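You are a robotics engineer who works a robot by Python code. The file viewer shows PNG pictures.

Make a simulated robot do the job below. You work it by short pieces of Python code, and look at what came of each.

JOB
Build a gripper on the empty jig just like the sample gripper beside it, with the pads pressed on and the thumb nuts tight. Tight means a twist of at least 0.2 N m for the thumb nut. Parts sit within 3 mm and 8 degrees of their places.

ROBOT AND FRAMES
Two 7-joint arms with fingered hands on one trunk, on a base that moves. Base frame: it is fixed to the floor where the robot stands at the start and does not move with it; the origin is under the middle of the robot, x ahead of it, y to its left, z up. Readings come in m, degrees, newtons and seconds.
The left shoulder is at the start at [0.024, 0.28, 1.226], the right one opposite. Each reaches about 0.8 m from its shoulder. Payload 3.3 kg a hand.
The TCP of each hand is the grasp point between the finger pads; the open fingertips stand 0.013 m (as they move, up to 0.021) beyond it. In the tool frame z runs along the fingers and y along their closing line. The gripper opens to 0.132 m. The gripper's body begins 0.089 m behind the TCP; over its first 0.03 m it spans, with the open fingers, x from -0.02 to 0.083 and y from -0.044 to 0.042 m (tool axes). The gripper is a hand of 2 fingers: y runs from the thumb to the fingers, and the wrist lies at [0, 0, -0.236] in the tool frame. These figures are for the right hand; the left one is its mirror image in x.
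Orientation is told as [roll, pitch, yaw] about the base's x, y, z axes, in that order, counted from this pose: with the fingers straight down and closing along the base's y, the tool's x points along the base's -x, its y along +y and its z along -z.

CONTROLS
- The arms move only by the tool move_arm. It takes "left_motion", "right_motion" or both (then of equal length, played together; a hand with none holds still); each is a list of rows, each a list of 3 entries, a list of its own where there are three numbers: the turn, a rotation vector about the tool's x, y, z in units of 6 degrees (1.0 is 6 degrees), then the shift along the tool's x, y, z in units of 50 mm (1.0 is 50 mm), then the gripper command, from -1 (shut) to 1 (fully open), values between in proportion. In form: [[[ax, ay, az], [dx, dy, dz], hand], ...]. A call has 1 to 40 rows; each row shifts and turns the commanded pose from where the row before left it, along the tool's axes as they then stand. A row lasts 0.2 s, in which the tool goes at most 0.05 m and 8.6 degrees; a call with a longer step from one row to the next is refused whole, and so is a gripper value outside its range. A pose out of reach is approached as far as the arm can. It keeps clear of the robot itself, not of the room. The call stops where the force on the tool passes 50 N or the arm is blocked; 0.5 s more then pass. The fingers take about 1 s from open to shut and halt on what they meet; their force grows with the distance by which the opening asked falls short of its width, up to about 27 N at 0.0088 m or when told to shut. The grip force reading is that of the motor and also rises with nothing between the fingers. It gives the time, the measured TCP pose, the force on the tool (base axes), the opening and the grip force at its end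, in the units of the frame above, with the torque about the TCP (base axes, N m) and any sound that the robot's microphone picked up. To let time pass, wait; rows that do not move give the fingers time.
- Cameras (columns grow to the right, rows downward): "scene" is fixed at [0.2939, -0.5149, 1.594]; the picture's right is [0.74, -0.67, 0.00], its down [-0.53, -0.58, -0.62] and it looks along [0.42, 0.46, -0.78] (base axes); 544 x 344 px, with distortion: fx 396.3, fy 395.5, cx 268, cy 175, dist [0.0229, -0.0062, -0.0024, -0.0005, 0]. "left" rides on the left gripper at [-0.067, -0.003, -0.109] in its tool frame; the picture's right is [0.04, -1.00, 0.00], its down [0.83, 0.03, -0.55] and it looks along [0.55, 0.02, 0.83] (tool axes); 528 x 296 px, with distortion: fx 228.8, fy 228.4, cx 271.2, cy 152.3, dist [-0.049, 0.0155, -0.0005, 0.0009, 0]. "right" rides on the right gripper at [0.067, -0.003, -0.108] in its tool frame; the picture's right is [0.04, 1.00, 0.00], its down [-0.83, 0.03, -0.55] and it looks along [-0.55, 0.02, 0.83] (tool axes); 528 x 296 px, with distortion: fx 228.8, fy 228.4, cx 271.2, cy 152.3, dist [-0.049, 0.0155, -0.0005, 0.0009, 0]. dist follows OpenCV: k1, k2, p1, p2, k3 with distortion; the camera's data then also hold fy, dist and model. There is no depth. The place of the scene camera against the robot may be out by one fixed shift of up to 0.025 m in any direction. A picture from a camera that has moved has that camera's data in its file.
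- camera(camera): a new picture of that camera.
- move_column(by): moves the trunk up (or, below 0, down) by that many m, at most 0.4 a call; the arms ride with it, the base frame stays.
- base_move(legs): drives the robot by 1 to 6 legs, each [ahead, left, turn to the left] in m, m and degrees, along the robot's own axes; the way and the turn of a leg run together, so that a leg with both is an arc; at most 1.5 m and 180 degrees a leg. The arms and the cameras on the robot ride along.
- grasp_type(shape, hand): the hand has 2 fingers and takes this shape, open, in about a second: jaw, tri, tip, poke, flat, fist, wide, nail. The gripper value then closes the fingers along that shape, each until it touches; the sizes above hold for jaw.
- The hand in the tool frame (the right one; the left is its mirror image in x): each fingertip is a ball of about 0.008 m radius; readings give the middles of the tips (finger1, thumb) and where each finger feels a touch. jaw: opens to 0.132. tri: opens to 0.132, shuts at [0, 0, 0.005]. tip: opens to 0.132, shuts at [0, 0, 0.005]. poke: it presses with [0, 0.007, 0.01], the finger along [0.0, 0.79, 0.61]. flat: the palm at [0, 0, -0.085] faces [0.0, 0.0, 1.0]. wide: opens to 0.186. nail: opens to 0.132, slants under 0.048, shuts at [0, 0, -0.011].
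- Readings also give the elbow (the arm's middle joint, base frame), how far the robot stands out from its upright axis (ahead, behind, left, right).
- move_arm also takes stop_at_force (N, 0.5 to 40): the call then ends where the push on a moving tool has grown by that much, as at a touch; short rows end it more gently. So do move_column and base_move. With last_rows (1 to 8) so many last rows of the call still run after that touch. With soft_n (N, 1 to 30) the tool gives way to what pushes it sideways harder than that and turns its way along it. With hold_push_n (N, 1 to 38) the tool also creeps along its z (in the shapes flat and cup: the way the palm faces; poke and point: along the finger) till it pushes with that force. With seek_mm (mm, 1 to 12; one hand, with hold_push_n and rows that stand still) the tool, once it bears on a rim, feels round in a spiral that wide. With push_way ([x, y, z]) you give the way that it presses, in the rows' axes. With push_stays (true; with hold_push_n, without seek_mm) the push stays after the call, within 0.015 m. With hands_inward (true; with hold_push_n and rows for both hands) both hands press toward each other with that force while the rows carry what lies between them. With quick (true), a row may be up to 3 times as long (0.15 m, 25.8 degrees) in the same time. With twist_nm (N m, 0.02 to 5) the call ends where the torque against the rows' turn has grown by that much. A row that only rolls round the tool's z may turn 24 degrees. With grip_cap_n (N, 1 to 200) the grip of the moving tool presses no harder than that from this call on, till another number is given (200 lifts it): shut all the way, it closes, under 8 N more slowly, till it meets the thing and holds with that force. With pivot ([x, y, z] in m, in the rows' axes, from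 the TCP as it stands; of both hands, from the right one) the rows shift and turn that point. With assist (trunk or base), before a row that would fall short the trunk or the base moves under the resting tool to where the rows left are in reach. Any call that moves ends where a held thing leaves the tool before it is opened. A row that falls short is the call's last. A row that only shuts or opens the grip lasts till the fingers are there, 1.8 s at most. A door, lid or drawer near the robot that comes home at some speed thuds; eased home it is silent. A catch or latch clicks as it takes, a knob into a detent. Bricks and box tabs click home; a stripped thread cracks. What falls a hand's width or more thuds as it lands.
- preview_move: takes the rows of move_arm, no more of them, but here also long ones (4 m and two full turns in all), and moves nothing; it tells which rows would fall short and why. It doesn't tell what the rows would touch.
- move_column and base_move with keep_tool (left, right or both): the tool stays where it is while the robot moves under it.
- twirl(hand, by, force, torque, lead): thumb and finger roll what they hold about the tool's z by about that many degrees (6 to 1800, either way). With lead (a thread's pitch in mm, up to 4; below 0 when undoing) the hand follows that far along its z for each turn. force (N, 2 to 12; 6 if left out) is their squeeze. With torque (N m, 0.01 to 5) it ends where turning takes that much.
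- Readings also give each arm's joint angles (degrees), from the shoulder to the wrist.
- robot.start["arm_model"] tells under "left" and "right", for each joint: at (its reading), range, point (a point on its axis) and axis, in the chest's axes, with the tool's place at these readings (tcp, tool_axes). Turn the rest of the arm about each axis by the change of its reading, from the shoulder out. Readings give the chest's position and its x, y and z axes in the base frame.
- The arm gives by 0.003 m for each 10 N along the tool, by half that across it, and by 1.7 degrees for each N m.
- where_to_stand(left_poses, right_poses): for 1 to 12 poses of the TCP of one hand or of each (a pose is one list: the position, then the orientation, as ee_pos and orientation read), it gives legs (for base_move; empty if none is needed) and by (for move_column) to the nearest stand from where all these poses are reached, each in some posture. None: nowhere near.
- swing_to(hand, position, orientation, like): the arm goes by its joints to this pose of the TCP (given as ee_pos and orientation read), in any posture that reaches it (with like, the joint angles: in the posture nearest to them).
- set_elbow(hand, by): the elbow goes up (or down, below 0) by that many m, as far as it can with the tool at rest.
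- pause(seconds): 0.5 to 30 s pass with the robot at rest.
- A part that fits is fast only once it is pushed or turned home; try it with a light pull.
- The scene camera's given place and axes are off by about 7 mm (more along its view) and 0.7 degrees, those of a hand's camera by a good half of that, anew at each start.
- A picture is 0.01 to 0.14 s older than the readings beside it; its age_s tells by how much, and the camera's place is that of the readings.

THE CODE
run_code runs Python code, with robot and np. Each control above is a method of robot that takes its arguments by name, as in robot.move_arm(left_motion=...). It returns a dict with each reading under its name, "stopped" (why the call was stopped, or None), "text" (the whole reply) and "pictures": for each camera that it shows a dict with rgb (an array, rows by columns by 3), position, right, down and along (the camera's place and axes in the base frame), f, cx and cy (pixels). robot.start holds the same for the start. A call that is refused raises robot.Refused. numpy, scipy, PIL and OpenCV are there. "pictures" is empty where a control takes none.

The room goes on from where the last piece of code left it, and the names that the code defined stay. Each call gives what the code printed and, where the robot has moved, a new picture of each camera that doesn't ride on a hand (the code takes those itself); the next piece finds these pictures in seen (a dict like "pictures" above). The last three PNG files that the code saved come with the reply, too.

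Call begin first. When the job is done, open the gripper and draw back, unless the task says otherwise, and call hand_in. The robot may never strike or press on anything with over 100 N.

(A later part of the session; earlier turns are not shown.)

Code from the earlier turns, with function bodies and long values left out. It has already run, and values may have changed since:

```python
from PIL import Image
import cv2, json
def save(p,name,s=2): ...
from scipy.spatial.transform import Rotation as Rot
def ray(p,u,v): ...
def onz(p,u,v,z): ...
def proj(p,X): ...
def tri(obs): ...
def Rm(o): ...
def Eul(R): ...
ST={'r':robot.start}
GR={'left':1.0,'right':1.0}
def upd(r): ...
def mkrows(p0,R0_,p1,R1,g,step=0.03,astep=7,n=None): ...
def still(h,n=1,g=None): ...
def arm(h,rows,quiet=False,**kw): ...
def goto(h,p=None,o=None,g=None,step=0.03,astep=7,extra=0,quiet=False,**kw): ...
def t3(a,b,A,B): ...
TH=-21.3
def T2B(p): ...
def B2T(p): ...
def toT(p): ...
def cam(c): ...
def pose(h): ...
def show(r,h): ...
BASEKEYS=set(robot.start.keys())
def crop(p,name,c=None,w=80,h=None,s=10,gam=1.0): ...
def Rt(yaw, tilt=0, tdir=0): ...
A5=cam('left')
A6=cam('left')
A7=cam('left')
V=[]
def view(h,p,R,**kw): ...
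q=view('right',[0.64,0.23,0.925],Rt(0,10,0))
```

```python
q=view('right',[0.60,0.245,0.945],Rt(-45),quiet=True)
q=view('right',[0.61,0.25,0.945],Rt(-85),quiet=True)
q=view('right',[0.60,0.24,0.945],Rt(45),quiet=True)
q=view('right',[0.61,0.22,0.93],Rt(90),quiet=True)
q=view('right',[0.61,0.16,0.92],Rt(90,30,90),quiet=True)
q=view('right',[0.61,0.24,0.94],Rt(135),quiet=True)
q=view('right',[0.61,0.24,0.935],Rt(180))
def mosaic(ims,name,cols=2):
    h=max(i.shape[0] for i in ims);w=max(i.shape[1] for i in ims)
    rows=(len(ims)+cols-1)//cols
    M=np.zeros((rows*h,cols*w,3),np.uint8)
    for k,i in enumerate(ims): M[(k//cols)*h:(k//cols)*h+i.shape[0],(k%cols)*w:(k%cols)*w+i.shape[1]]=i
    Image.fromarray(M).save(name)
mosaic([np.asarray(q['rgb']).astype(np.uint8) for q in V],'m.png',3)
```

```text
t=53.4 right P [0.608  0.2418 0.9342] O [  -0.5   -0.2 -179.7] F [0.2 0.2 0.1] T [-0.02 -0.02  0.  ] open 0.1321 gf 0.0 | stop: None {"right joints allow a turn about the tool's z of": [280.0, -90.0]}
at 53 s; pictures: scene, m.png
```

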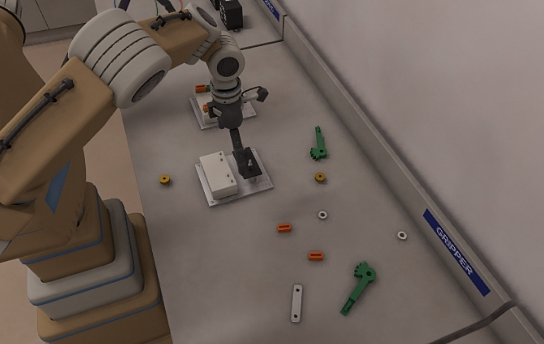

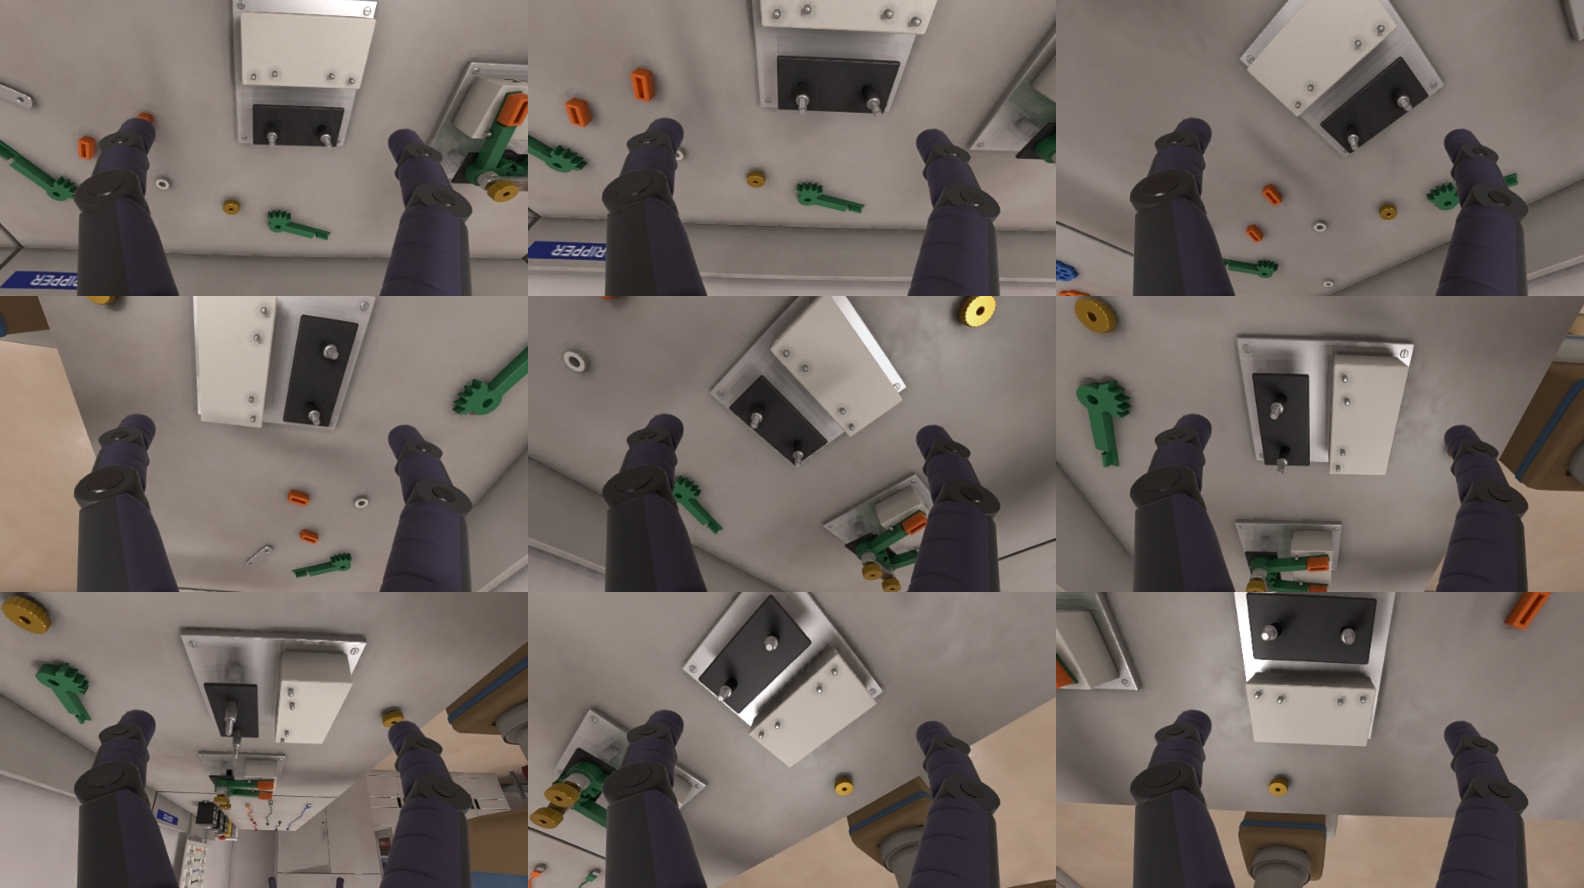

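```python
from scipy.optimize import least_squares
from scipy.ndimage import map_coordinates, gaussian_filter
V5=V[5]
for k,(a,b) in {'b1':((760,318),(749,173)),'b2':((1033,326),(1116,189)),'b3':((760,432),(751,326)),'b4':((1008,438),(1066,339)),'w3':((727,252),(702,79)),'w4':((1078,266),(1188,102))}.items(): print(k,t3(a,b,V[0],V[1]))
for k,(a,b) in {'b1':((760,318),(1309-1056,375-296)),'b3':((760,432),(1253-1056,374-296)),'b2':((1033,326),(1309-1056,465-296)),'b4':((1008,438),(1265-1056,465-296)),'w1':((723,38),(1408-1056,366-296)),'w2':((1128,58),(1386-1056,474-296)),'w3':((727,252),(1334-1056,365-296)),'w4':((1078,266),(1331-1056,473-296))}.items():
    print(k,tri([(V[0],a[0]/3-.33,a[1]/3-.33),(V5,b[0],b[1])]))
for q in V:
    print(q['tR'].T@(q['position']-q['tp']),q['tR'].T@q['along'],q['tR'].T@q['right'])
```

```text
b1 (array([0.6106, 0.216 , 0.8732]), [0.8, 0.8])
b2 (array([0.6199, 0.3074, 0.848 ]), [0.6, 0.6])
b3 (array([0.7005, 0.2093, 0.7932]), [0.6, 0.6])
b4 (array([0.6691, 0.3101, 0.842 ]), [0.6, 0.6])
w3 (array([0.5989, 0.2035, 0.8476]), [0.5, 0.5])
w4 (array([0.5989, 0.3185, 0.8462]), [0.6, 0.6])
b1 (array([0.6243, 0.212 , 0.8381]), [1.6, 1.6])
b3 (array([0.673 , 0.2122, 0.8371]), [1.0, 1.0])
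b2 (array([0.6249, 0.3115, 0.8359]), [0.6, 0.6])
b4 (array([0.6733, 0.312 , 0.8365]), [0.2, 0.2])
w1 (array([0.5386, 0.2014, 0.8356]), [0.9, 0.9])
w2 (array([0.5379, 0.3207, 0.8383]), [1.3, 1.3])
w3 (array([0.6021, 0.2018, 0.8381]), [0.1, 0.1])
w4 (array([0.6006, 0.3208, 0.8387]), [1.4, 1.4])
[ 0.0671 -0.0006 -0.1074] [-0.5544  0.0227  0.8319] [0.0414 0.9991 0.0003]
[ 0.0671 -0.0013 -0.1077] [-0.5498  0.0229  0.835 ] [0.0421 0.9991 0.0003]
[ 0.0682 -0.0024 -0.107 ] [-0.5513  0.0235  0.8339] [ 0.0423  0.9992 -0.0003]
[ 0.0662 -0.0034 -0.1078] [-0.5531  0.0221  0.833 ] [ 0.0397  0.9992 -0.0002]
[ 0.0676 -0.0001 -0.1078] [-0.5526  0.0221  0.8331] [0.0409 0.9991 0.0006]
[ 0.0654 -0.002  -0.1067] [-0.5524  0.0222  0.8332] [ 0.0392  0.9992 -0.0007]
[ 0.0648 -0.0012 -0.1078] [-0.5534  0.0217  0.8327] [0.0406 0.9992 0.0009]
[ 0.0655 -0.0019 -0.1069] [-0.5532  0.0204  0.8328] [0.0409 0.9991 0.0028]
[ 0.0671 -0.004  -0.108 ] [-0.5497  0.0225  0.8351] [ 0.0393  0.9992 -0.0012]
at 53 s; pictures: none, as the robot has not moved
```

```python
def corr(q,c):
    # c: 3 shift (camera axes) + 3 rotvec (camera axes)
    C=np.stack([q['right'],q['down'],q['along']],1)
    U,_,Wt=np.linalg.svd(C);C=U@Wt
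    C2=C@Rot.from_rotvec(c[3:6]).as_matrix()
    o=dict(q);o['position']=q['position']+C@c[:3];o['right'],o['down'],o['along']=C2.T
    return o
def rect(cx,cy,yaw,a,b,z):
    c,s=np.cos(yaw),np.sin(yaw)
    return np.array([[cx+c*i*a-s*j*b,cy+s*i*a+c*j*b,z] for i,j in((-1,-1),(1,-1),(1,1),(-1,1))])
def gray(q,sig=0.5): return gaussian_filter(np.asarray(q['rgb']).astype(float).mean(2),sig)
# params: 0-5 black (cx,cy,yaw,a,b,z), 6 thickness, 7-12 white
P0=np.array([0.6487,0.2618,0,0.0245,0.05,0.839,0.003,0.5698,0.2612,0,0.0315,0.06,0.839])
def edges(P,q):
    out=[]
    for nm,pp,th in(('b',P[0:6],P[6]),('w',P[7:13],None)):
        C=rect(*pp)
        for i in range(4):
            a,b=C[i].copy(),C[(i+1)%4].copy()
            n=np.array([(b-a)[1],-(b-a)[0],0]);n/=np.linalg.norm(n)
            front=(q['position']-a)@n>0
            out.append((nm,i,front,a,b,n))
    return out
def epts(P,nm,i,bottom,ts):
    C=rect(*(P[0:6] if nm=='b' else P[7:13]))
    X=C[i][None]+ts[:,None]*(C[(i+1)%4]-C[i])[None]
    if bottom: X[:,2]-=P[6]
    return X
def findedges(P,q,rng):
    G=gray(q);obs=[]
    rgb=np.asarray(q['rgb']).astype(float)
    for nm,i,front,a,b,n in edges(P,q):
        bottom=(nm=='b' and front)
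        ts=np.linspace(0.08,0.92,14)
        X=epts(P,nm,i,bottom,ts);uv=proj(q,X);uv2=proj(q,X+(b-a)*0.01);uo=proj(q,X+n*0.001)
        for t,p,p2,po in zip(ts,uv,uv2,uo):
            if not(6<p[0]<521 and 6<p[1]<289): continue
            d=(p2-p);d/=np.linalg.norm(d);nn=np.array([d[1],-d[0]])
            if nn@(po-p)<0: nn=-nn
            s=np.arange(-rng-1,rng+1.01,0.1)
            prof=sum(map_coordinates(G,[p[1]+nn[1]*s+d[1]*k,p[0]+nn[0]*s+d[0]*k],order=3,mode='nearest') for k in(-1,0,1))/3
            g=np.gradient(prof,s)*(1 if nm=='b' else -1)
            g[:10]=0;g[-10:]=0
            j=np.argmax(g)
            if g[j]<8 or j<=10 or j>=len(s)-11: continue
            obs.append((nm,i,bottom,t,p+nn*s[j],nn))
    return obs
def fitcal(Vs,P,c,fixP=False,perview=False,rngs=(6,3,1.5,1.2)):
    pv=np.zeros((len(Vs),6))
    for rng in rngs:
        O=[findedges(P,corr(corr(q,c),pv[k]),rng) for k,q in enumerate(Vs)]
        def res(x,split=False):
            cc=x[:6];PP=P if fixP else x[6:19];R=[]
            for k,(q,ob) in enumerate(zip(Vs,O)):
                qq=corr(q,cc)
                if perview: qq=corr(qq,x[19+6*k:25+6*k])
                X=np.concatenate([epts(PP,o[0],o[1],o[2],np.array([o[3]])) for o in ob])
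                uv=proj(qq,X)
                R.append(((uv-np.array([o[4] for o in ob]))*np.array([o[5] for o in ob])).sum(1))
            if split: return R
            R.append(cc[:3]/0.004*0.3);R.append(cc[3:]/0.007*0.3)
            if perview: R.append((x[19:].reshape(-1,6)/np.array([.001]*3+[.002]*3)*0.5).ravel())
            return np.concatenate(R)
        x0=np.r_[c,P,pv.ravel() if perview else []]
        s=least_squares(res,x0,loss='soft_l1',f_scale=0.3,x_scale=0.001,max_nfev=25)
        c=s.x[:6];P=P if fixP else s.x[6:19]
        if perview: pv=s.x[19:].reshape(-1,6)
        print(rng,[round(float(np.median(abs(r))*1.48),2) for r in res(s.x,True)],[len(o) for o in O])
    return P,c,pv
import time;t0=time.time()
Pj,cR,_=fitcal(V,P0,np.zeros(6)); print(Pj,cR,time.time()-t0)
```

```text
6 [0.66, 0.41, 0.94, 2.06, 0.94, 0.52, 0.35, 0.24, 0.37] [112, 76, 95, 97, 98, 111, 110, 111, 105]
3 [0.53, 0.41, 0.97, 1.75, 0.89, 0.51, 0.4, 0.26, 0.36] [112, 75, 93, 88, 96, 110, 109, 111, 99]
1.5 [0.63, 0.24, 0.52, 0.62, 0.89, 0.52, 0.4, 0.23, 0.34] [112, 75, 94, 61, 94, 109, 108, 110, 87]
1.2 [0.61, 0.31, 0.38, 0.41, 0.79, 0.56, 0.46, 0.29, 0.33] [111, 76, 93, 43, 90, 108, 109, 110, 91]
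[0.6471 0.2604 0.015  0.0238 0.0479 0.8461 0.002  0.572  0.2593 0.0143 0.0304 0.0579 0.8466] [-0.001   0.0057  0.0019  0.0097  0.004  -0.0144] 203.97594261169434
at 53 s; pictures: none, as the robot has not moved
```

```python
r=robot.camera(camera='right'); print(r.keys()); print(r['text'])
for i in range(3):
    r=upd(robot.pause(seconds=0.5)); q=cam('right')
    print(q['tp'],Eul(q['tR']),q['position'],q['tR'].T@(q['position']-q['tp']),q['tR'].T@q['along'])
```

```text
dict_keys(['stopped', 'text', 'taken', 'pictures'])
taken
[0.6079 0.2417 0.9341] [  -0.5   -0.2 -179.8] [0.6749 0.2462 1.0426] [ 0.0666 -0.0051 -0.1087] [-0.5515  0.0228  0.834 ]
[0.608  0.2416 0.9341] [  -0.5   -0.2 -179.8] [0.6749 0.2461 1.0427] [ 0.0666 -0.0051 -0.1088] [-0.5515  0.0224  0.8339]
[0.608  0.2416 0.9341] [  -0.5   -0.2 -179.8] [0.6749 0.2461 1.0427] [ 0.0666 -0.0051 -0.1088] [-0.5515  0.0225  0.8339]
at 55 s; pictures: scene
```

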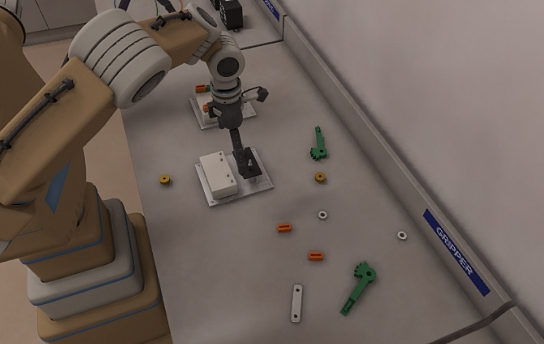

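```python
from scipy.ndimage import spline_filter
def findedges(P,q,rng,G):
    obs=[]
    for nm,i,front,a,b,n in edges(P,q):
        bottom=(nm=='b' and front)
        ts=np.linspace(0.08,0.92,14)
        X=epts(P,nm,i,bottom,ts);uv=proj(q,X);uv2=proj(q,X+(b-a)*0.01);uo=proj(q,X+n*0.001)
        for t,p,p2,po in zip(ts,uv,uv2,uo):
            if not(6<p[0]<521 and 6<p[1]<289): continue
            d=(p2-p);d/=np.linalg.norm(d);nn=np.array([d[1],-d[0]])
            if nn@(po-p)<0: nn=-nn
            s=np.arange(-rng-1,rng+1.01,0.05)
            prof=sum(map_coordinates(G,[p[1]+nn[1]*s+d[1]*k,p[0]+nn[0]*s+d[0]*k],order=3,mode='nearest',prefilter=False) for k in(-1,0,1))/3
            g=np.gradient(prof,s)*(1 if nm=='b' else -1)
            g[:20]=0;g[-20:]=0
            j=np.argmax(g)
            if g[j]<8 or j<=20 or j>=len(s)-21: continue
            obs.append([0 if nm=='b' else 4,i,bottom,t,*(p+nn*s[j]),*nn])
    return np.array(obs,float)
def eres(PP,qq,ob):
    C=np.r_[rect(*PP[0:6]),rect(*PP[7:13])]
    i0=(ob[:,0]+ob[:,1]).astype(int);i1=(ob[:,0]+(ob[:,1]+1)%4).astype(int)
    X=C[i0]+ob[:,3:4]*(C[i1]-C[i0]);X[:,2]-=ob[:,2]*PP[6]
    return ((proj(qq,X)-ob[:,4:6])*ob[:,6:8]).sum(1)
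def fitcal(Vs,P,c,fixP=False,perview=False,rngs=(6,3,1.5,1.2),sp=.001,sr=.002):
    pv=np.zeros((len(Vs),6));Gs=[spline_filter(gray(q)) for q in Vs]
    for rng in rngs:
        O=[findedges(P,corr(corr(q,c),pv[k]),rng,Gs[k]) for k,q in enumerate(Vs)]
        def res(x,split=False):
            cc=x[:6];PP=P if fixP else x[6:19];R=[]
            for k,(q,ob) in enumerate(zip(Vs,O)):
                qq=corr(q,cc)
                if perview: qq=corr(qq,x[19+6*k:25+6*k])
                R.append(eres(PP,qq,ob))
            if split: return R
            R=[np.sign(r)*np.sqrt(2*0.09*(np.sqrt(1+r*r/0.09)-1)) for r in R]
            R.append(cc[:3]/0.004*0.3);R.append(cc[3:]/0.007*0.3)
            if perview: R.append((x[19:].reshape(-1,6)/np.array([sp]*3+[sr]*3)*0.5).ravel())
            return np.concatenate(R)
        x0=np.r_[c,P,pv.ravel() if perview else []]
        s=least_squares(res,x0,x_scale=0.001,max_nfev=12)
        c=s.x[:6];P=P if fixP else s.x[6:19]
        if perview: pv=s.x[19:].reshape(-1,6)
        print(rng,[round(float(np.median(abs(r))*1.48),2) for r in res(s.x,True)],[len(o) for o in O])
    return P,c,pv
t0=time.time()
Pj,cR,pv=fitcal(V,Pj,cR,perview=True,rngs=(4,2,1.2)); print(Pj,cR,time.time()-t0)
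for q,p in zip(V,pv):
    qq=corr(q,p); print('camfit-camgiven',(qq['position']-q['position'])*1000,np.degrees(p[3:]).round(2),' camfit in tool',q['tR'].T@(qq['position']-q['tp'])*1000)
```

```text
4 [0.15, 0.13, 0.11, 0.13, 0.23, 0.16, 0.17, 0.08, 0.21] [112, 75, 92, 84, 97, 110, 109, 111, 98]
2 [0.14, 0.15, 0.12, 0.16, 0.25, 0.14, 0.15, 0.08, 0.22] [112, 75, 93, 89, 96, 110, 109, 110, 94]
1.2 [0.1, 0.15, 0.1, 0.16, 0.27, 0.16, 0.16, 0.09, 0.15] [110, 75, 93, 89, 95, 110, 109, 109, 85]
[0.6474 0.2598 0.0032 0.0237 0.0479 0.8457 0.0028 0.572  0.2594 0.0047 0.0307 0.058  0.8459] [-0.0015  0.003   0.0021  0.0006  0.0024 -0.0021] 21.038960695266724
camfit-camgiven [-0.495 -0.322 -0.286] [ 0.04  0.04 -0.06]  camfit in tool [  67.5565   -0.9685 -107.0963]
camfit-camgiven [ 0.0088 -0.3617  0.5341] [-0.03 -0.02  0.03]  camfit in tool [  67.0048   -1.6442 -108.2071]
camfit-camgiven [ 0.393  -0.4556  0.7338] [-0.03 -0.01 -0.01]  camfit in tool [  67.627    -2.4732 -107.7118]
camfit-camgiven [ 0.4838  0.9418 -0.3705] [ 0.07  0.06 -0.05]  camfit in tool [  67.0546   -2.8193 -107.4334]
camfit-camgiven [ 0.6144  0.3864 -1.2171] [-0.03 -0.17  0.13]  camfit in tool [  66.8877   -0.2205 -106.6173]
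camfit-camgiven [-0.3613 -0.5309  0.2775] [-0.03  0.07 -0.01]  camfit in tool [  65.9763   -1.6053 -106.9805]
camfit-camgiven [-0.1746 -0.0108 -0.0028] [ 0.08  0.05 -0.03]  camfit in tool [  64.78     -1.0621 -107.8234]
camfit-camgiven [-0.0675  0.24    0.3194] [-0.04 -0.    0.01]  camfit in tool [  65.2448   -1.972  -107.2093]
camfit-camgiven [-0.3999  0.1134  0.0118] [-0.03 -0.01 -0.02]  camfit in tool [  66.6997   -4.1443 -108.0132]
at 55 s; pictures: none, as the robot has not moved
```

```python
def fitone(q,P,c,rngs=(3,1.2),sr=0.0005):
    G=spline_filter(gray(q));x=np.zeros(6);q0=corr(q,c)
    for rng in rngs:
        ob=findedges(P,corr(q0,x),rng,G)
        f=lambda x: np.r_[eres(P,corr(q0,x),ob),x[:3]/0.003*0.3,x[3:]/sr*0.5]
        s=least_squares(f,x,x_scale=0.001,loss='soft_l1',f_scale=0.3,max_nfev=15);x=s.x
    return corr(q0,x),float(np.median(abs(s.fun))*1.48)
goto('right',[0.60,0.24,0.94],Rt(90),quiet=True)
goto('right',[0.62,0.245,0.935],Rt(0),quiet=True)
upd(robot.pause(seconds=0.5))
TT=[]
for i in range(9):
    q=cam('right');qq,e=fitone(q,Pj,cR);q0=corr(q,cR)
    print('tcp',q['tp']*1000,'cam',q['position']*1000,'fit-given',((qq['position']-q0['position'])*1000).round(2),'camInTool',(q['tR'].T@(q['position']-q['tp'])*1000).round(1),round(e,2))
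    TT.append(q)
    d=0.002 if i<4 else -0.002
    arm('right',[[[0,0,0],[0,d/0.05,0],1.0]],quiet=True); upd(robot.pause(seconds=0.5))
```

```text
tcp [621.539  245.3332 934.    ] cam [ 552.9196  242.9439 1041.6   ] fit-given [-0.42  0.26  0.24] camInTool [  68.8   -2.  -107.5] 0.15
tcp [620.792  246.9739 934.1   ] cam [ 553.0726  245.5796 1043.    ] fit-given [-0.72 -0.14 -1.12] camInTool [  67.9   -0.8 -108.8] 0.16
tcp [620.0544 249.6916 935.7   ] cam [ 551.1918  247.1002 1043.    ] fit-given [ 1.13  0.03 -0.19] camInTool [  69.1   -1.9 -107.2] 0.14
tcp [620.2121 252.8658 933.9   ] cam [ 551.1632  250.2017 1042.    ] fit-given [ 0.55 -0.4   0.52] camInTool [  69.3   -2.1 -108. ] 0.17
tcp [619.6514 254.5791 935.3   ] cam [ 551.6227  251.7761 1042.7   ] fit-given [-0.19 -0.06 -0.27] camInTool [  68.2   -2.3 -107.3] 0.15
tcp [619.042  252.8389 933.2   ] cam [ 552.3902  250.3581 1041.7   ] fit-given [-1.42  0.27  0.53] camInTool [  66.9   -2.1 -108.4] 0.14
tcp [619.6343 250.4938 936.3   ] cam [ 549.9332  247.5755 1043.6   ] fit-given [ 1.68  0.4  -0.32] camInTool [  69.9   -2.6 -107.2] 0.16
tcp [618.6    249.0173 934.7   ] cam [ 550.8507  246.3232 1042.9   ] fit-given [ 0.39 -0.14  0.18] camInTool [  68.    -2.3 -108.1] 0.16
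tcp [619.2192 245.5021 934.8   ] cam [ 551.4225  243.7555 1042.6   ] fit-given [-0.33 -0.21  0.09] camInTool [  68.    -1.4 -107.7] 0.21
at 71 s; pictures: scene
```

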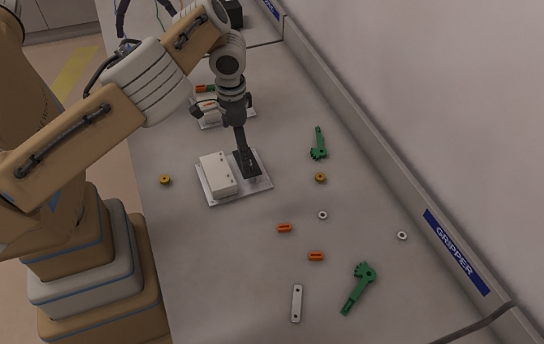

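```python
VF=[corr(corr(q,cR),p) for q,p in zip(V,pv)]
def circ(c,r,n=48):
    a=np.linspace(0,2*np.pi,n+1); return np.array(c)[None]+np.stack([np.cos(a),np.sin(a),0*a],1)*r
def ov(q,c,w=30,h=None,s=10,shapes=(),gam=0.8,ticks=True,col=(0,255,255)):
    h=h or w
    if len(c)==3: c=proj(q,c)[0]
    u0,v0=int(round(c[0]-w)),int(round(c[1]-h))
    im=Image.fromarray(np.asarray(q['rgb']).astype(np.uint8)).crop((u0,v0,u0+2*w,v0+2*h)).resize((2*w*s,2*h*s),Image.BICUBIC)
    a=((np.asarray(im).astype(float)/255)**gam*255).astype(np.uint8).copy()
    for X in shapes:
        uv=(proj(q,X)-[u0,v0]+0.5)*s-0.5
        if len(uv)==1: cv2.drawMarker(a,tuple(int(round(t)) for t in uv[0]),(255,0,0),cv2.MARKER_CROSS,9,1)
        else: cv2.polylines(a,[np.round(uv*16).astype(np.int32)],False,col,1,cv2.LINE_AA,4)
    if ticks:
        for u in range((u0//10+1)*10,u0+2*w,10):
            x=int((u-u0+.5)*s); cv2.line(a,(x,0),(x,8),(255,255,0),1); cv2.putText(a,str(u),(x-12,20),0,0.4,(255,255,0),1)
        for v in range((v0//10+1)*10,v0+2*h,10):
            y=int((v-v0+.5)*s); cv2.line(a,(0,y),(8,y),(255,255,0),1); cv2.putText(a,str(v),(10,y+4),0,0.4,(255,255,0),1)
    return a
print(tri([(VF[0],816/3-.33,409/3-.33),(VF[5],1276-1056,409-296),(VF[8],1348-1056,636-592)]))
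print(tri([(VF[0],976/3-.33,415/3-.33),(VF[8],1269-1056,634-592),(VF[3],330,351-296)]))
def studsh(c,zs=(0.8457,0.8657,0.8797),r=(0.004,0.0025)):
    return [circ([*c,zs[0]],r[0]),circ([*c,zs[1]],r[0]),circ([*c,zs[1]],r[1]),circ([*c,zs[2]],r[1])]
SR,SL=np.array([0.6475,0.2328]),np.array([0.6473,0.2868])
mosaic([ov(VF[k],[*SR,0.863],w=20,s=10,shapes=studsh(SR)) for k in(0,1,2,3,4,5,6,8)],'m.png',4)
mosaic([ov(VF[k],[*SL,0.863],w=20,s=10,shapes=studsh(SL)) for k in(0,1,2,3,4,5,6,8)],'m2.png',4)
```

```text
(array([0.6478, 0.2327, 0.869 ]), [0.5, 0.5, 0.3])
(array([0.647 , 0.2869, 0.8695]), [0.5, 0.4, 0.4])
at 71 s; pictures: m.png, m2.png
```

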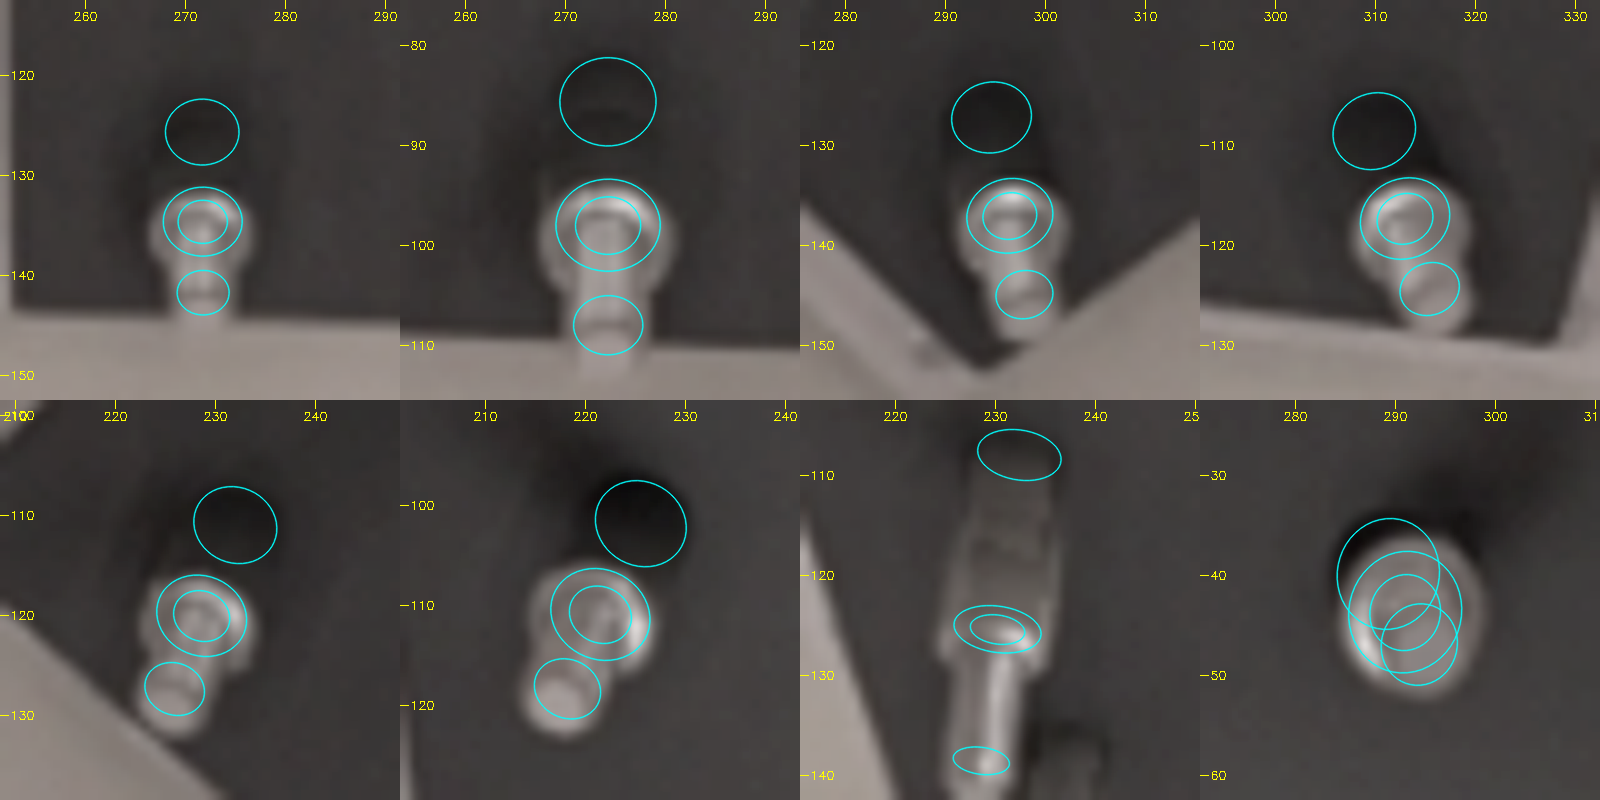

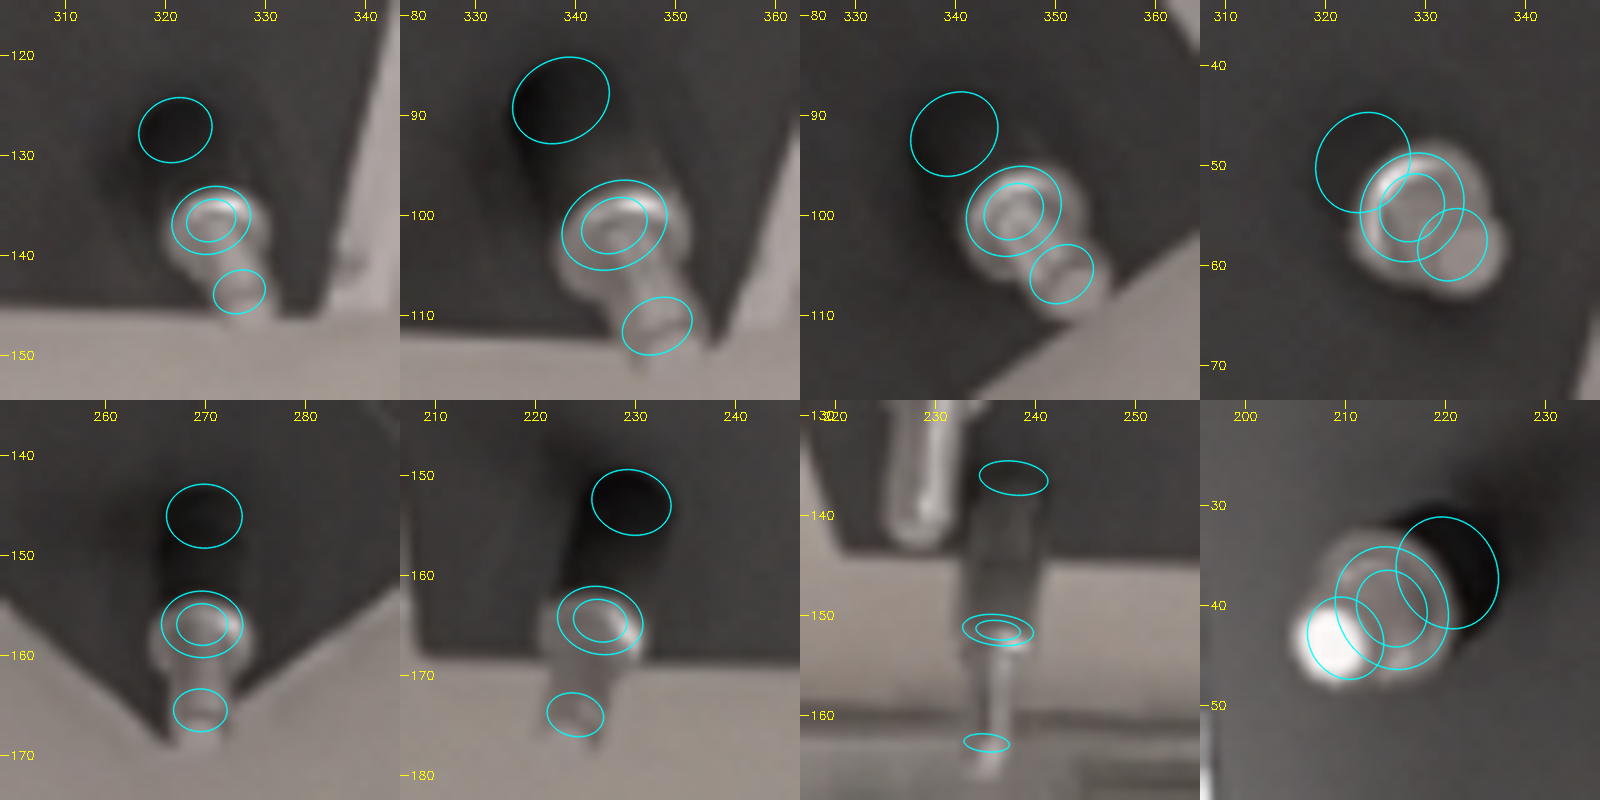

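```python
def studsh(c,zs=(0.8457,0.8685,0.8835),r=(0.005,0.003)):
    return [circ([*c,zs[1]],r[0]),circ([*c,zs[2]],r[1])]
mosaic([ov(VF[k],[*S,0.868],w=20,s=10,shapes=studsh(S)) for S in (SR,SL) for k in(1,5,6,8)],'m.png',4)
pins=[]
for a,b,c in [((760,230),(1345-1056,379-296),(1364-1056,699-592)),((824,221),(1347-1056,402-296),(1341-1056,702-592)),((995,229),(1341-1056,453-296),(1281-1056,700-592)),((1054,243),(1338-1056,468-296),(1256-1056,696-592))]:
    X,e=tri([(VF[0],a[0]/3-.33,a[1]/3-.33),(VF[5],*b),(VF[8],*c)]);print(X,e);pins.append(X)
mosaic([ov(VF[k],(pins[i]+pins[i+1])/2,w=25,h=20,s=8,shapes=[circ([*p[:2],z],0.0022) for p in pins for z in(0.8459,0.852)]) for i in (0,2) for k in(1,5,6,8)],'m2.png',4)
```

```text
[0.5939 0.2124 0.8506] [0.3, 0.6, 0.9]
[0.5903 0.2324 0.8507] [0.3, 0.4, 0.6]
[0.5906 0.2859 0.8514] [0.8, 1.1, 0.7]
[0.5933 0.3066 0.8506] [0.5, 0.6, 1.1]
at 71 s; pictures: m.png, m2.png
```

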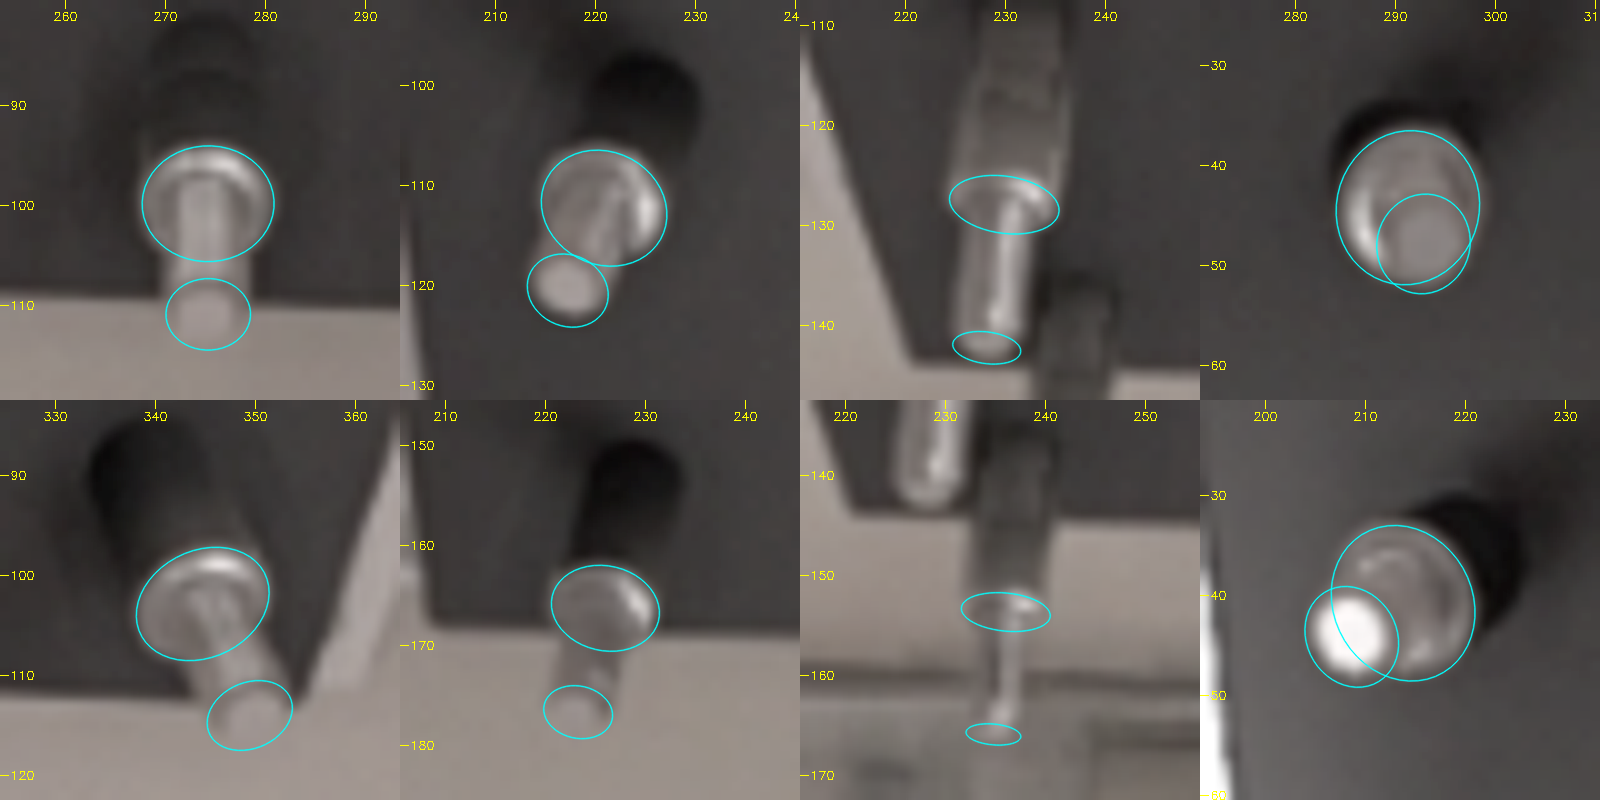

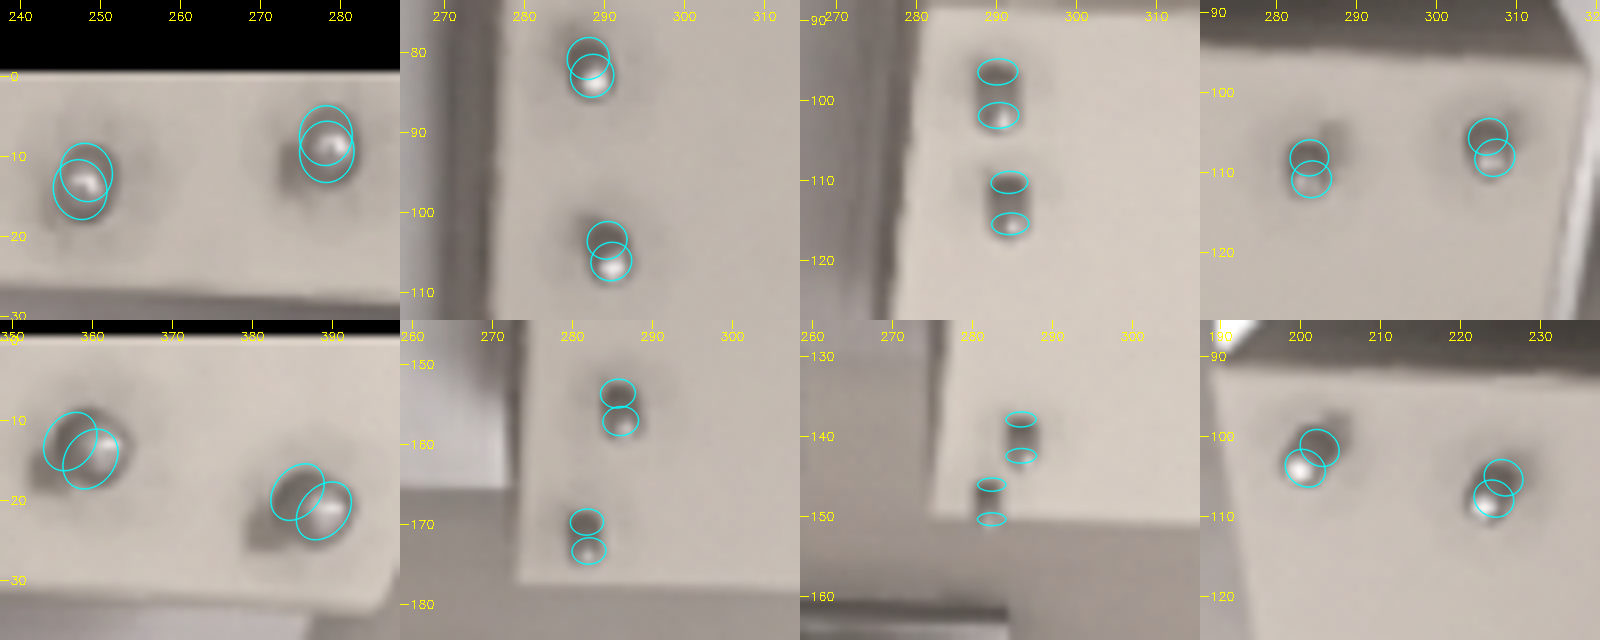

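```python
print('edge',onz(VF[8],1140-1056,806-592,0.81),onz(VF[8],1410-1056,817-592,0.81))
print('nut2',tri([(VF[8],1278-1056,789-592),(VF[7],843-528,789-592),(VF[4],980-528,311-296)]))
print('nut1',tri([(VF[0],693/3-.33,628/3-.33),(VF[5],1094-1056,317-296),(VF[2],1388-1056,214)]))
print('w1',tri([(VF[0],486/3-.33,552/3-.33),(VF[4],574-528,361-296),(VF[3],361,503-296)]))
print('f2',tri([(VF[0],833/3-.33,680/3-.33),(VF[5],1098-1056,399-296),(VF[3],481,397-296)]))
print('f1',tri([(VF[0],168/3-.33,583/3-.33),(VF[3],339,568-296)]))
print('plate screws',tri([(VF[0],1101/3-.33,33/3-.33),(VF[4],897-528,386-296)]),tri([(VF[0],722/3-.33,13/3-.33),(VF[5],1405-1056,353-296),(VF[7],874-528,691-592)]))
r=ST['r'];print(B2T([*r['robot x, y, heading'][:2],0]),r['robot x, y, heading'][2]-TH,r['chest position'])
```

```text
edge [0.3871 0.5263 0.81  ] [0.3884 0.1059 0.81  ]
nut2 (array([0.4471, 0.305 , 0.8189]), [0.6, 0.7, 0.3])
nut1 (array([0.8102, 0.1752, 0.8181]), [0.6, 0.7, 0.2])
w1 (array([0.7701, 0.0718, 0.8096]), [0.4, 0.5, 0.1])
f2 (array([0.8529, 0.2533, 0.8104]), [4.3, 0.3, 4.4])
f1 (array([ 0.777 , -0.0777,  0.8322]), [1.2, 1.2])
plate screws (array([0.5357, 0.3192, 0.8141]), [0.1, 0.1]) (array([0.5358, 0.1973, 0.8115]), [0.4, 0.5, 0.6])
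[0.177  0.3181 0.    ] -0.5 [0.2909, 0.2326, 1.1472]
at 71 s; pictures: none, as the robot has not moved
```

```python
def basepose():
    r=ST['r'];x,y,h=r['robot x, y, heading'];p=B2T([x,y,0]);return p[0],p[1],h-TH
def drive(u,v,h,**kw):
    u0,v0,h0=basepose();legs=[]
    if abs(h-h0)>1: legs.append([0,0,h-h0])
    else: h=h0
    c,s=np.cos(np.radians(h)),np.sin(np.radians(h));du,dv=u-u0,v-v0
    if np.hypot(du,dv)>0.004: legs.append([c*du+s*dv,-s*du+c*dv,0])
    r=upd(robot.base_move(legs=legs,**kw));print('base',np.round(basepose(),3),r['stopped'],{k:v for k,v in r.items() if k not in BASEKEYS});return r
goto('right',[0.55,0.05,1.02],Rt(0))
goto('left',[0.48,0.62,1.05],Rt(60))
drive(0.24,0.25,35)
show(ST['r'],'right');show(ST['r'],'left')
def prev(h,p,R,g=None):
    p0,R0_=pose(h);rows=mkrows(p0,R0_,np.array(p,float),R,GR[h],0.045,8)[:40]
    return robot.preview_move(**{h+'_motion':rows})['text']
for p in([0.91,-0.05,0.82],[0.85,0.29,0.82],[0.75,-0.14,0.82],[0.62,-0.11,0.82],[0.447,0.305,0.82],[0.555,0.215,0.86]):
    print(p,prev('right',p,Rt(35)))
```

```text
t=73.1 right P [0.549  0.052  1.0169] O [-0.2  0.  -0.2] F [ 0.4 -0.4 -0.7] T [ 0.01 -0.02  0.  ] open 0.1321 gf 0.1 | stop: None {"right joints allow a turn about the tool's z of": [100.0, -240.0]}
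t=75.1 left P [0.4818 0.621  1.0509] O [ 0.2  0.3 60.1] F [ 0.3 -0.5 -0.6] T [-0.01 -0.01 -0.02] open 0.1322 gf 0.0 | stop: None {"left joints allow a turn about the tool's z of": [120.0, -220.0]}
base [ 0.237  0.255 34.9  ] None {}
t=78.3 right P [0.6975 0.2517 1.0166] O [-0.  -0.1 35. ] F [-0.2  0.6 -0.7] T [0.05 0.02 0.01] open 0.1321 gf 0.1 | stop: None {}
t=78.3 left P [0.3147 0.6762 1.0503] O [ 0.3  0.3 95.5] F [ 0.1 -0.1 -0.7] T [0.04 0.01 0.01] open 0.1322 gf 0.0 | stop: None {}
[0.91, -0.05, 0.82] every row is in reach
right fingertips at the last pose, as now bent (base frame): [[0.812, -0.305, 0.816], [0.847, -0.449, 0.816]]
[0.85, 0.29, 0.82] every row is in reach
right fingertips at the last pose, as now bent (base frame): [[0.879, 0.034, 0.815], [0.914, -0.11, 0.815]]
[0.75, -0.14, 0.82] right hand would fall short: row 6, 7, 8, 9, 10 (row 6: joint 3, 5 at its end (1 is at the shoulder); short by 0.03 m and 0.0 degrees; another posture of the arm reaches the last pose; with assist the robot looks for a place from which the rows are in reach)
right fingertips at the last pose, as now bent (base frame): [[0.63, -0.331, 0.816], [0.665, -0.475, 0.817]]
[0.62, -0.11, 0.82] right hand would fall short: row 6, 7, 8, 9, 10 (row 6: joint 3, 4, 5 at its end (1 is at the shoulder); short by 0.02 m and 0.0 degrees; another posture of the arm reaches the last pose; with assist the robot looks for a place from which the rows are in reach)
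right fingertips at the last pose, as now bent (base frame): [[0.52, -0.256, 0.816], [0.555, -0.4, 0.817]]
[0.447, 0.305, 0.82] every row is in reach
right fingertips at the last pose, as now bent (base frame): [[0.509, 0.193, 0.815], [0.544, 0.049, 0.815]]
[0.555, 0.215, 0.86] right hand would fall short: row 5 (row 5: joint 3, 4 at its end (1 is at the shoulder); short by 0.008 m and 1.0 degrees; the last pose is in reach with the trunk moved by 0.05 m; with assist the robot looks for a place from which the rows are in reach)
right fingertips at the last pose, as now bent (base frame): [[0.577, 0.07, 0.855], [0.612, -0.073, 0.856]]
at 78 s; pictures: scene
```

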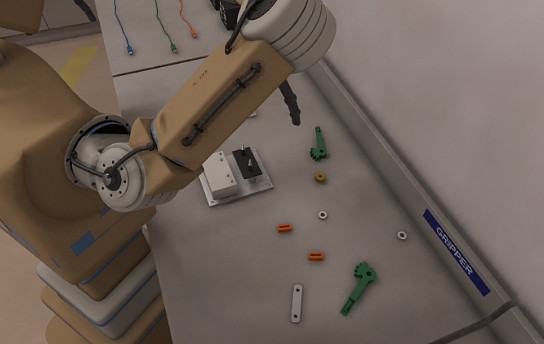

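```python
def camc(h):
    q=cam(h); return corr(q,CAL[h])
CAL={'right':cR,'left':np.zeros(6)}
_goto=goto
def goto(h,p=None,o=None,g=None,check=True,**kw):
    if check:
        p0,R0_=pose(h);p1=p0 if p is None else np.array(p,float);R1=R0_ if o is None else (np.array(o) if np.ndim(o)==2 else Rm(o))
        t=robot.preview_move(**{h+'_motion':mkrows(p0,R0_,p1,R1,GR[h],0.03,7)[:40]})['text']
        if 'every row is in reach' not in t: raise RuntimeError(t)
    return _goto(h,p,o,g,**kw)
def look(h,p=None,R=None,quiet=True):
    if p is not None or R is not None: goto(h,p,R,quiet=quiet)
    upd(robot.pause(seconds=0.5)); return camc(h)
def ortho(q,c,z,w=0.07,h=None,res=0.0002,shapes=(),gam=0.8,grid=0.01):
    # top view: +u up, +v left
    h=h or w
    nu,nv=int(2*h/res),int(2*w/res)
    U=c[0]+h-(np.arange(nu)+.5)*res;Vv=c[1]+w-(np.arange(nv)+.5)*res
    UU,VV=np.meshgrid(U,Vv,indexing='ij')
    X=np.stack([UU,VV,0*UU+z],-1)-q['position']
    x,y,zz=X@q['right'],X@q['down'],X@q['along'];x=x/zz;y=y/zz
    k1,k2,p1,p2,k3=q['dist'];r2=x*x+y*y;f=1+k1*r2+k2*r2*r2
    xd=x*f+2*p1*x*y+p2*(r2+2*x*x);yd=y*f+p1*(r2+2*y*y)+2*p2*x*y
    a=cv2.remap(np.asarray(q['rgb']).astype(np.uint8),(xd*q['f']+q['cx']).astype(np.float32),(yd*q['fy']+q['cy']).astype(np.float32),cv2.INTER_CUBIC)
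    a=((a/255.)**gam*255).astype(np.uint8).copy()
    px=lambda P:np.stack([(c[1]+w-P[:,1])/res-.5,(c[0]+h-P[:,0])/res-.5],1)
    for S in shapes:
        S=np.atleast_2d(np.array(S,float)).copy()
        if S.shape[1]==3: S=q['position']+(S-q['position'])*((z-q['position'][2])/(S[:,2:3]-q['position'][2]))
        uv=px(S)
        if len(uv)==1: cv2.drawMarker(a,tuple(int(round(t)) for t in uv[0]),(255,0,0),cv2.MARKER_CROSS,9,1)
        else: cv2.polylines(a,[np.round(uv*16).astype(np.int32)],False,(0,255,255),1,cv2.LINE_AA,4)
    if grid:
        for u in np.arange(np.ceil((c[0]-h)/grid)*grid,c[0]+h,grid):
            y=int((c[0]+h-u)/res);cv2.line(a,(0,y),(8,y),(255,255,0),1);cv2.putText(a,'%d'%round(u*1000),(10,y+4),0,0.38,(255,255,0),1)
        for v in np.arange(np.ceil((c[1]-w)/grid)*grid,c[1]+w,grid):
            x=int((c[1]+w-v)/res);cv2.line(a,(x,0),(x,8),(255,255,0),1);cv2.putText(a,'%d'%round(v*1000),(x-12,20),0,0.38,(255,255,0),1)
    return a
F2a=look('right',[0.85,0.28,0.875],Rt(0),quiet=False)
F2b=look('right',[0.85,0.26,0.875],Rt(75),quiet=False)
save(F2a,'a.png',3);save(F2b,'b.png',3)
mosaic([ortho(q,[0.86,0.285],0.815,w=0.075,h=0.05) for q in(F2a,F2b)],'m.png',2)
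```

```text
t=80.5 right P [0.8446 0.2797 0.878 ] O [-0.3  0.   0.2] F [0.3 1.  0.7] T [-0.03 -0.02  0.  ] open 0.1321 gf 0.1 | stop: None {"right joints allow a turn about the tool's z of": [110.0, -250.0]}
t=83.7 right P [0.8543 0.2598 0.8729] O [ 0.2  0.  75. ] F [0.2 0.2 0.2] T [ 0.   -0.01 -0.03] open 0.1321 gf 0.1 | stop: None {"right joints allow a turn about the tool's z of": [190.0, -170.0]}
at 84 s; pictures: scene, a.png, b.png, m.png
```

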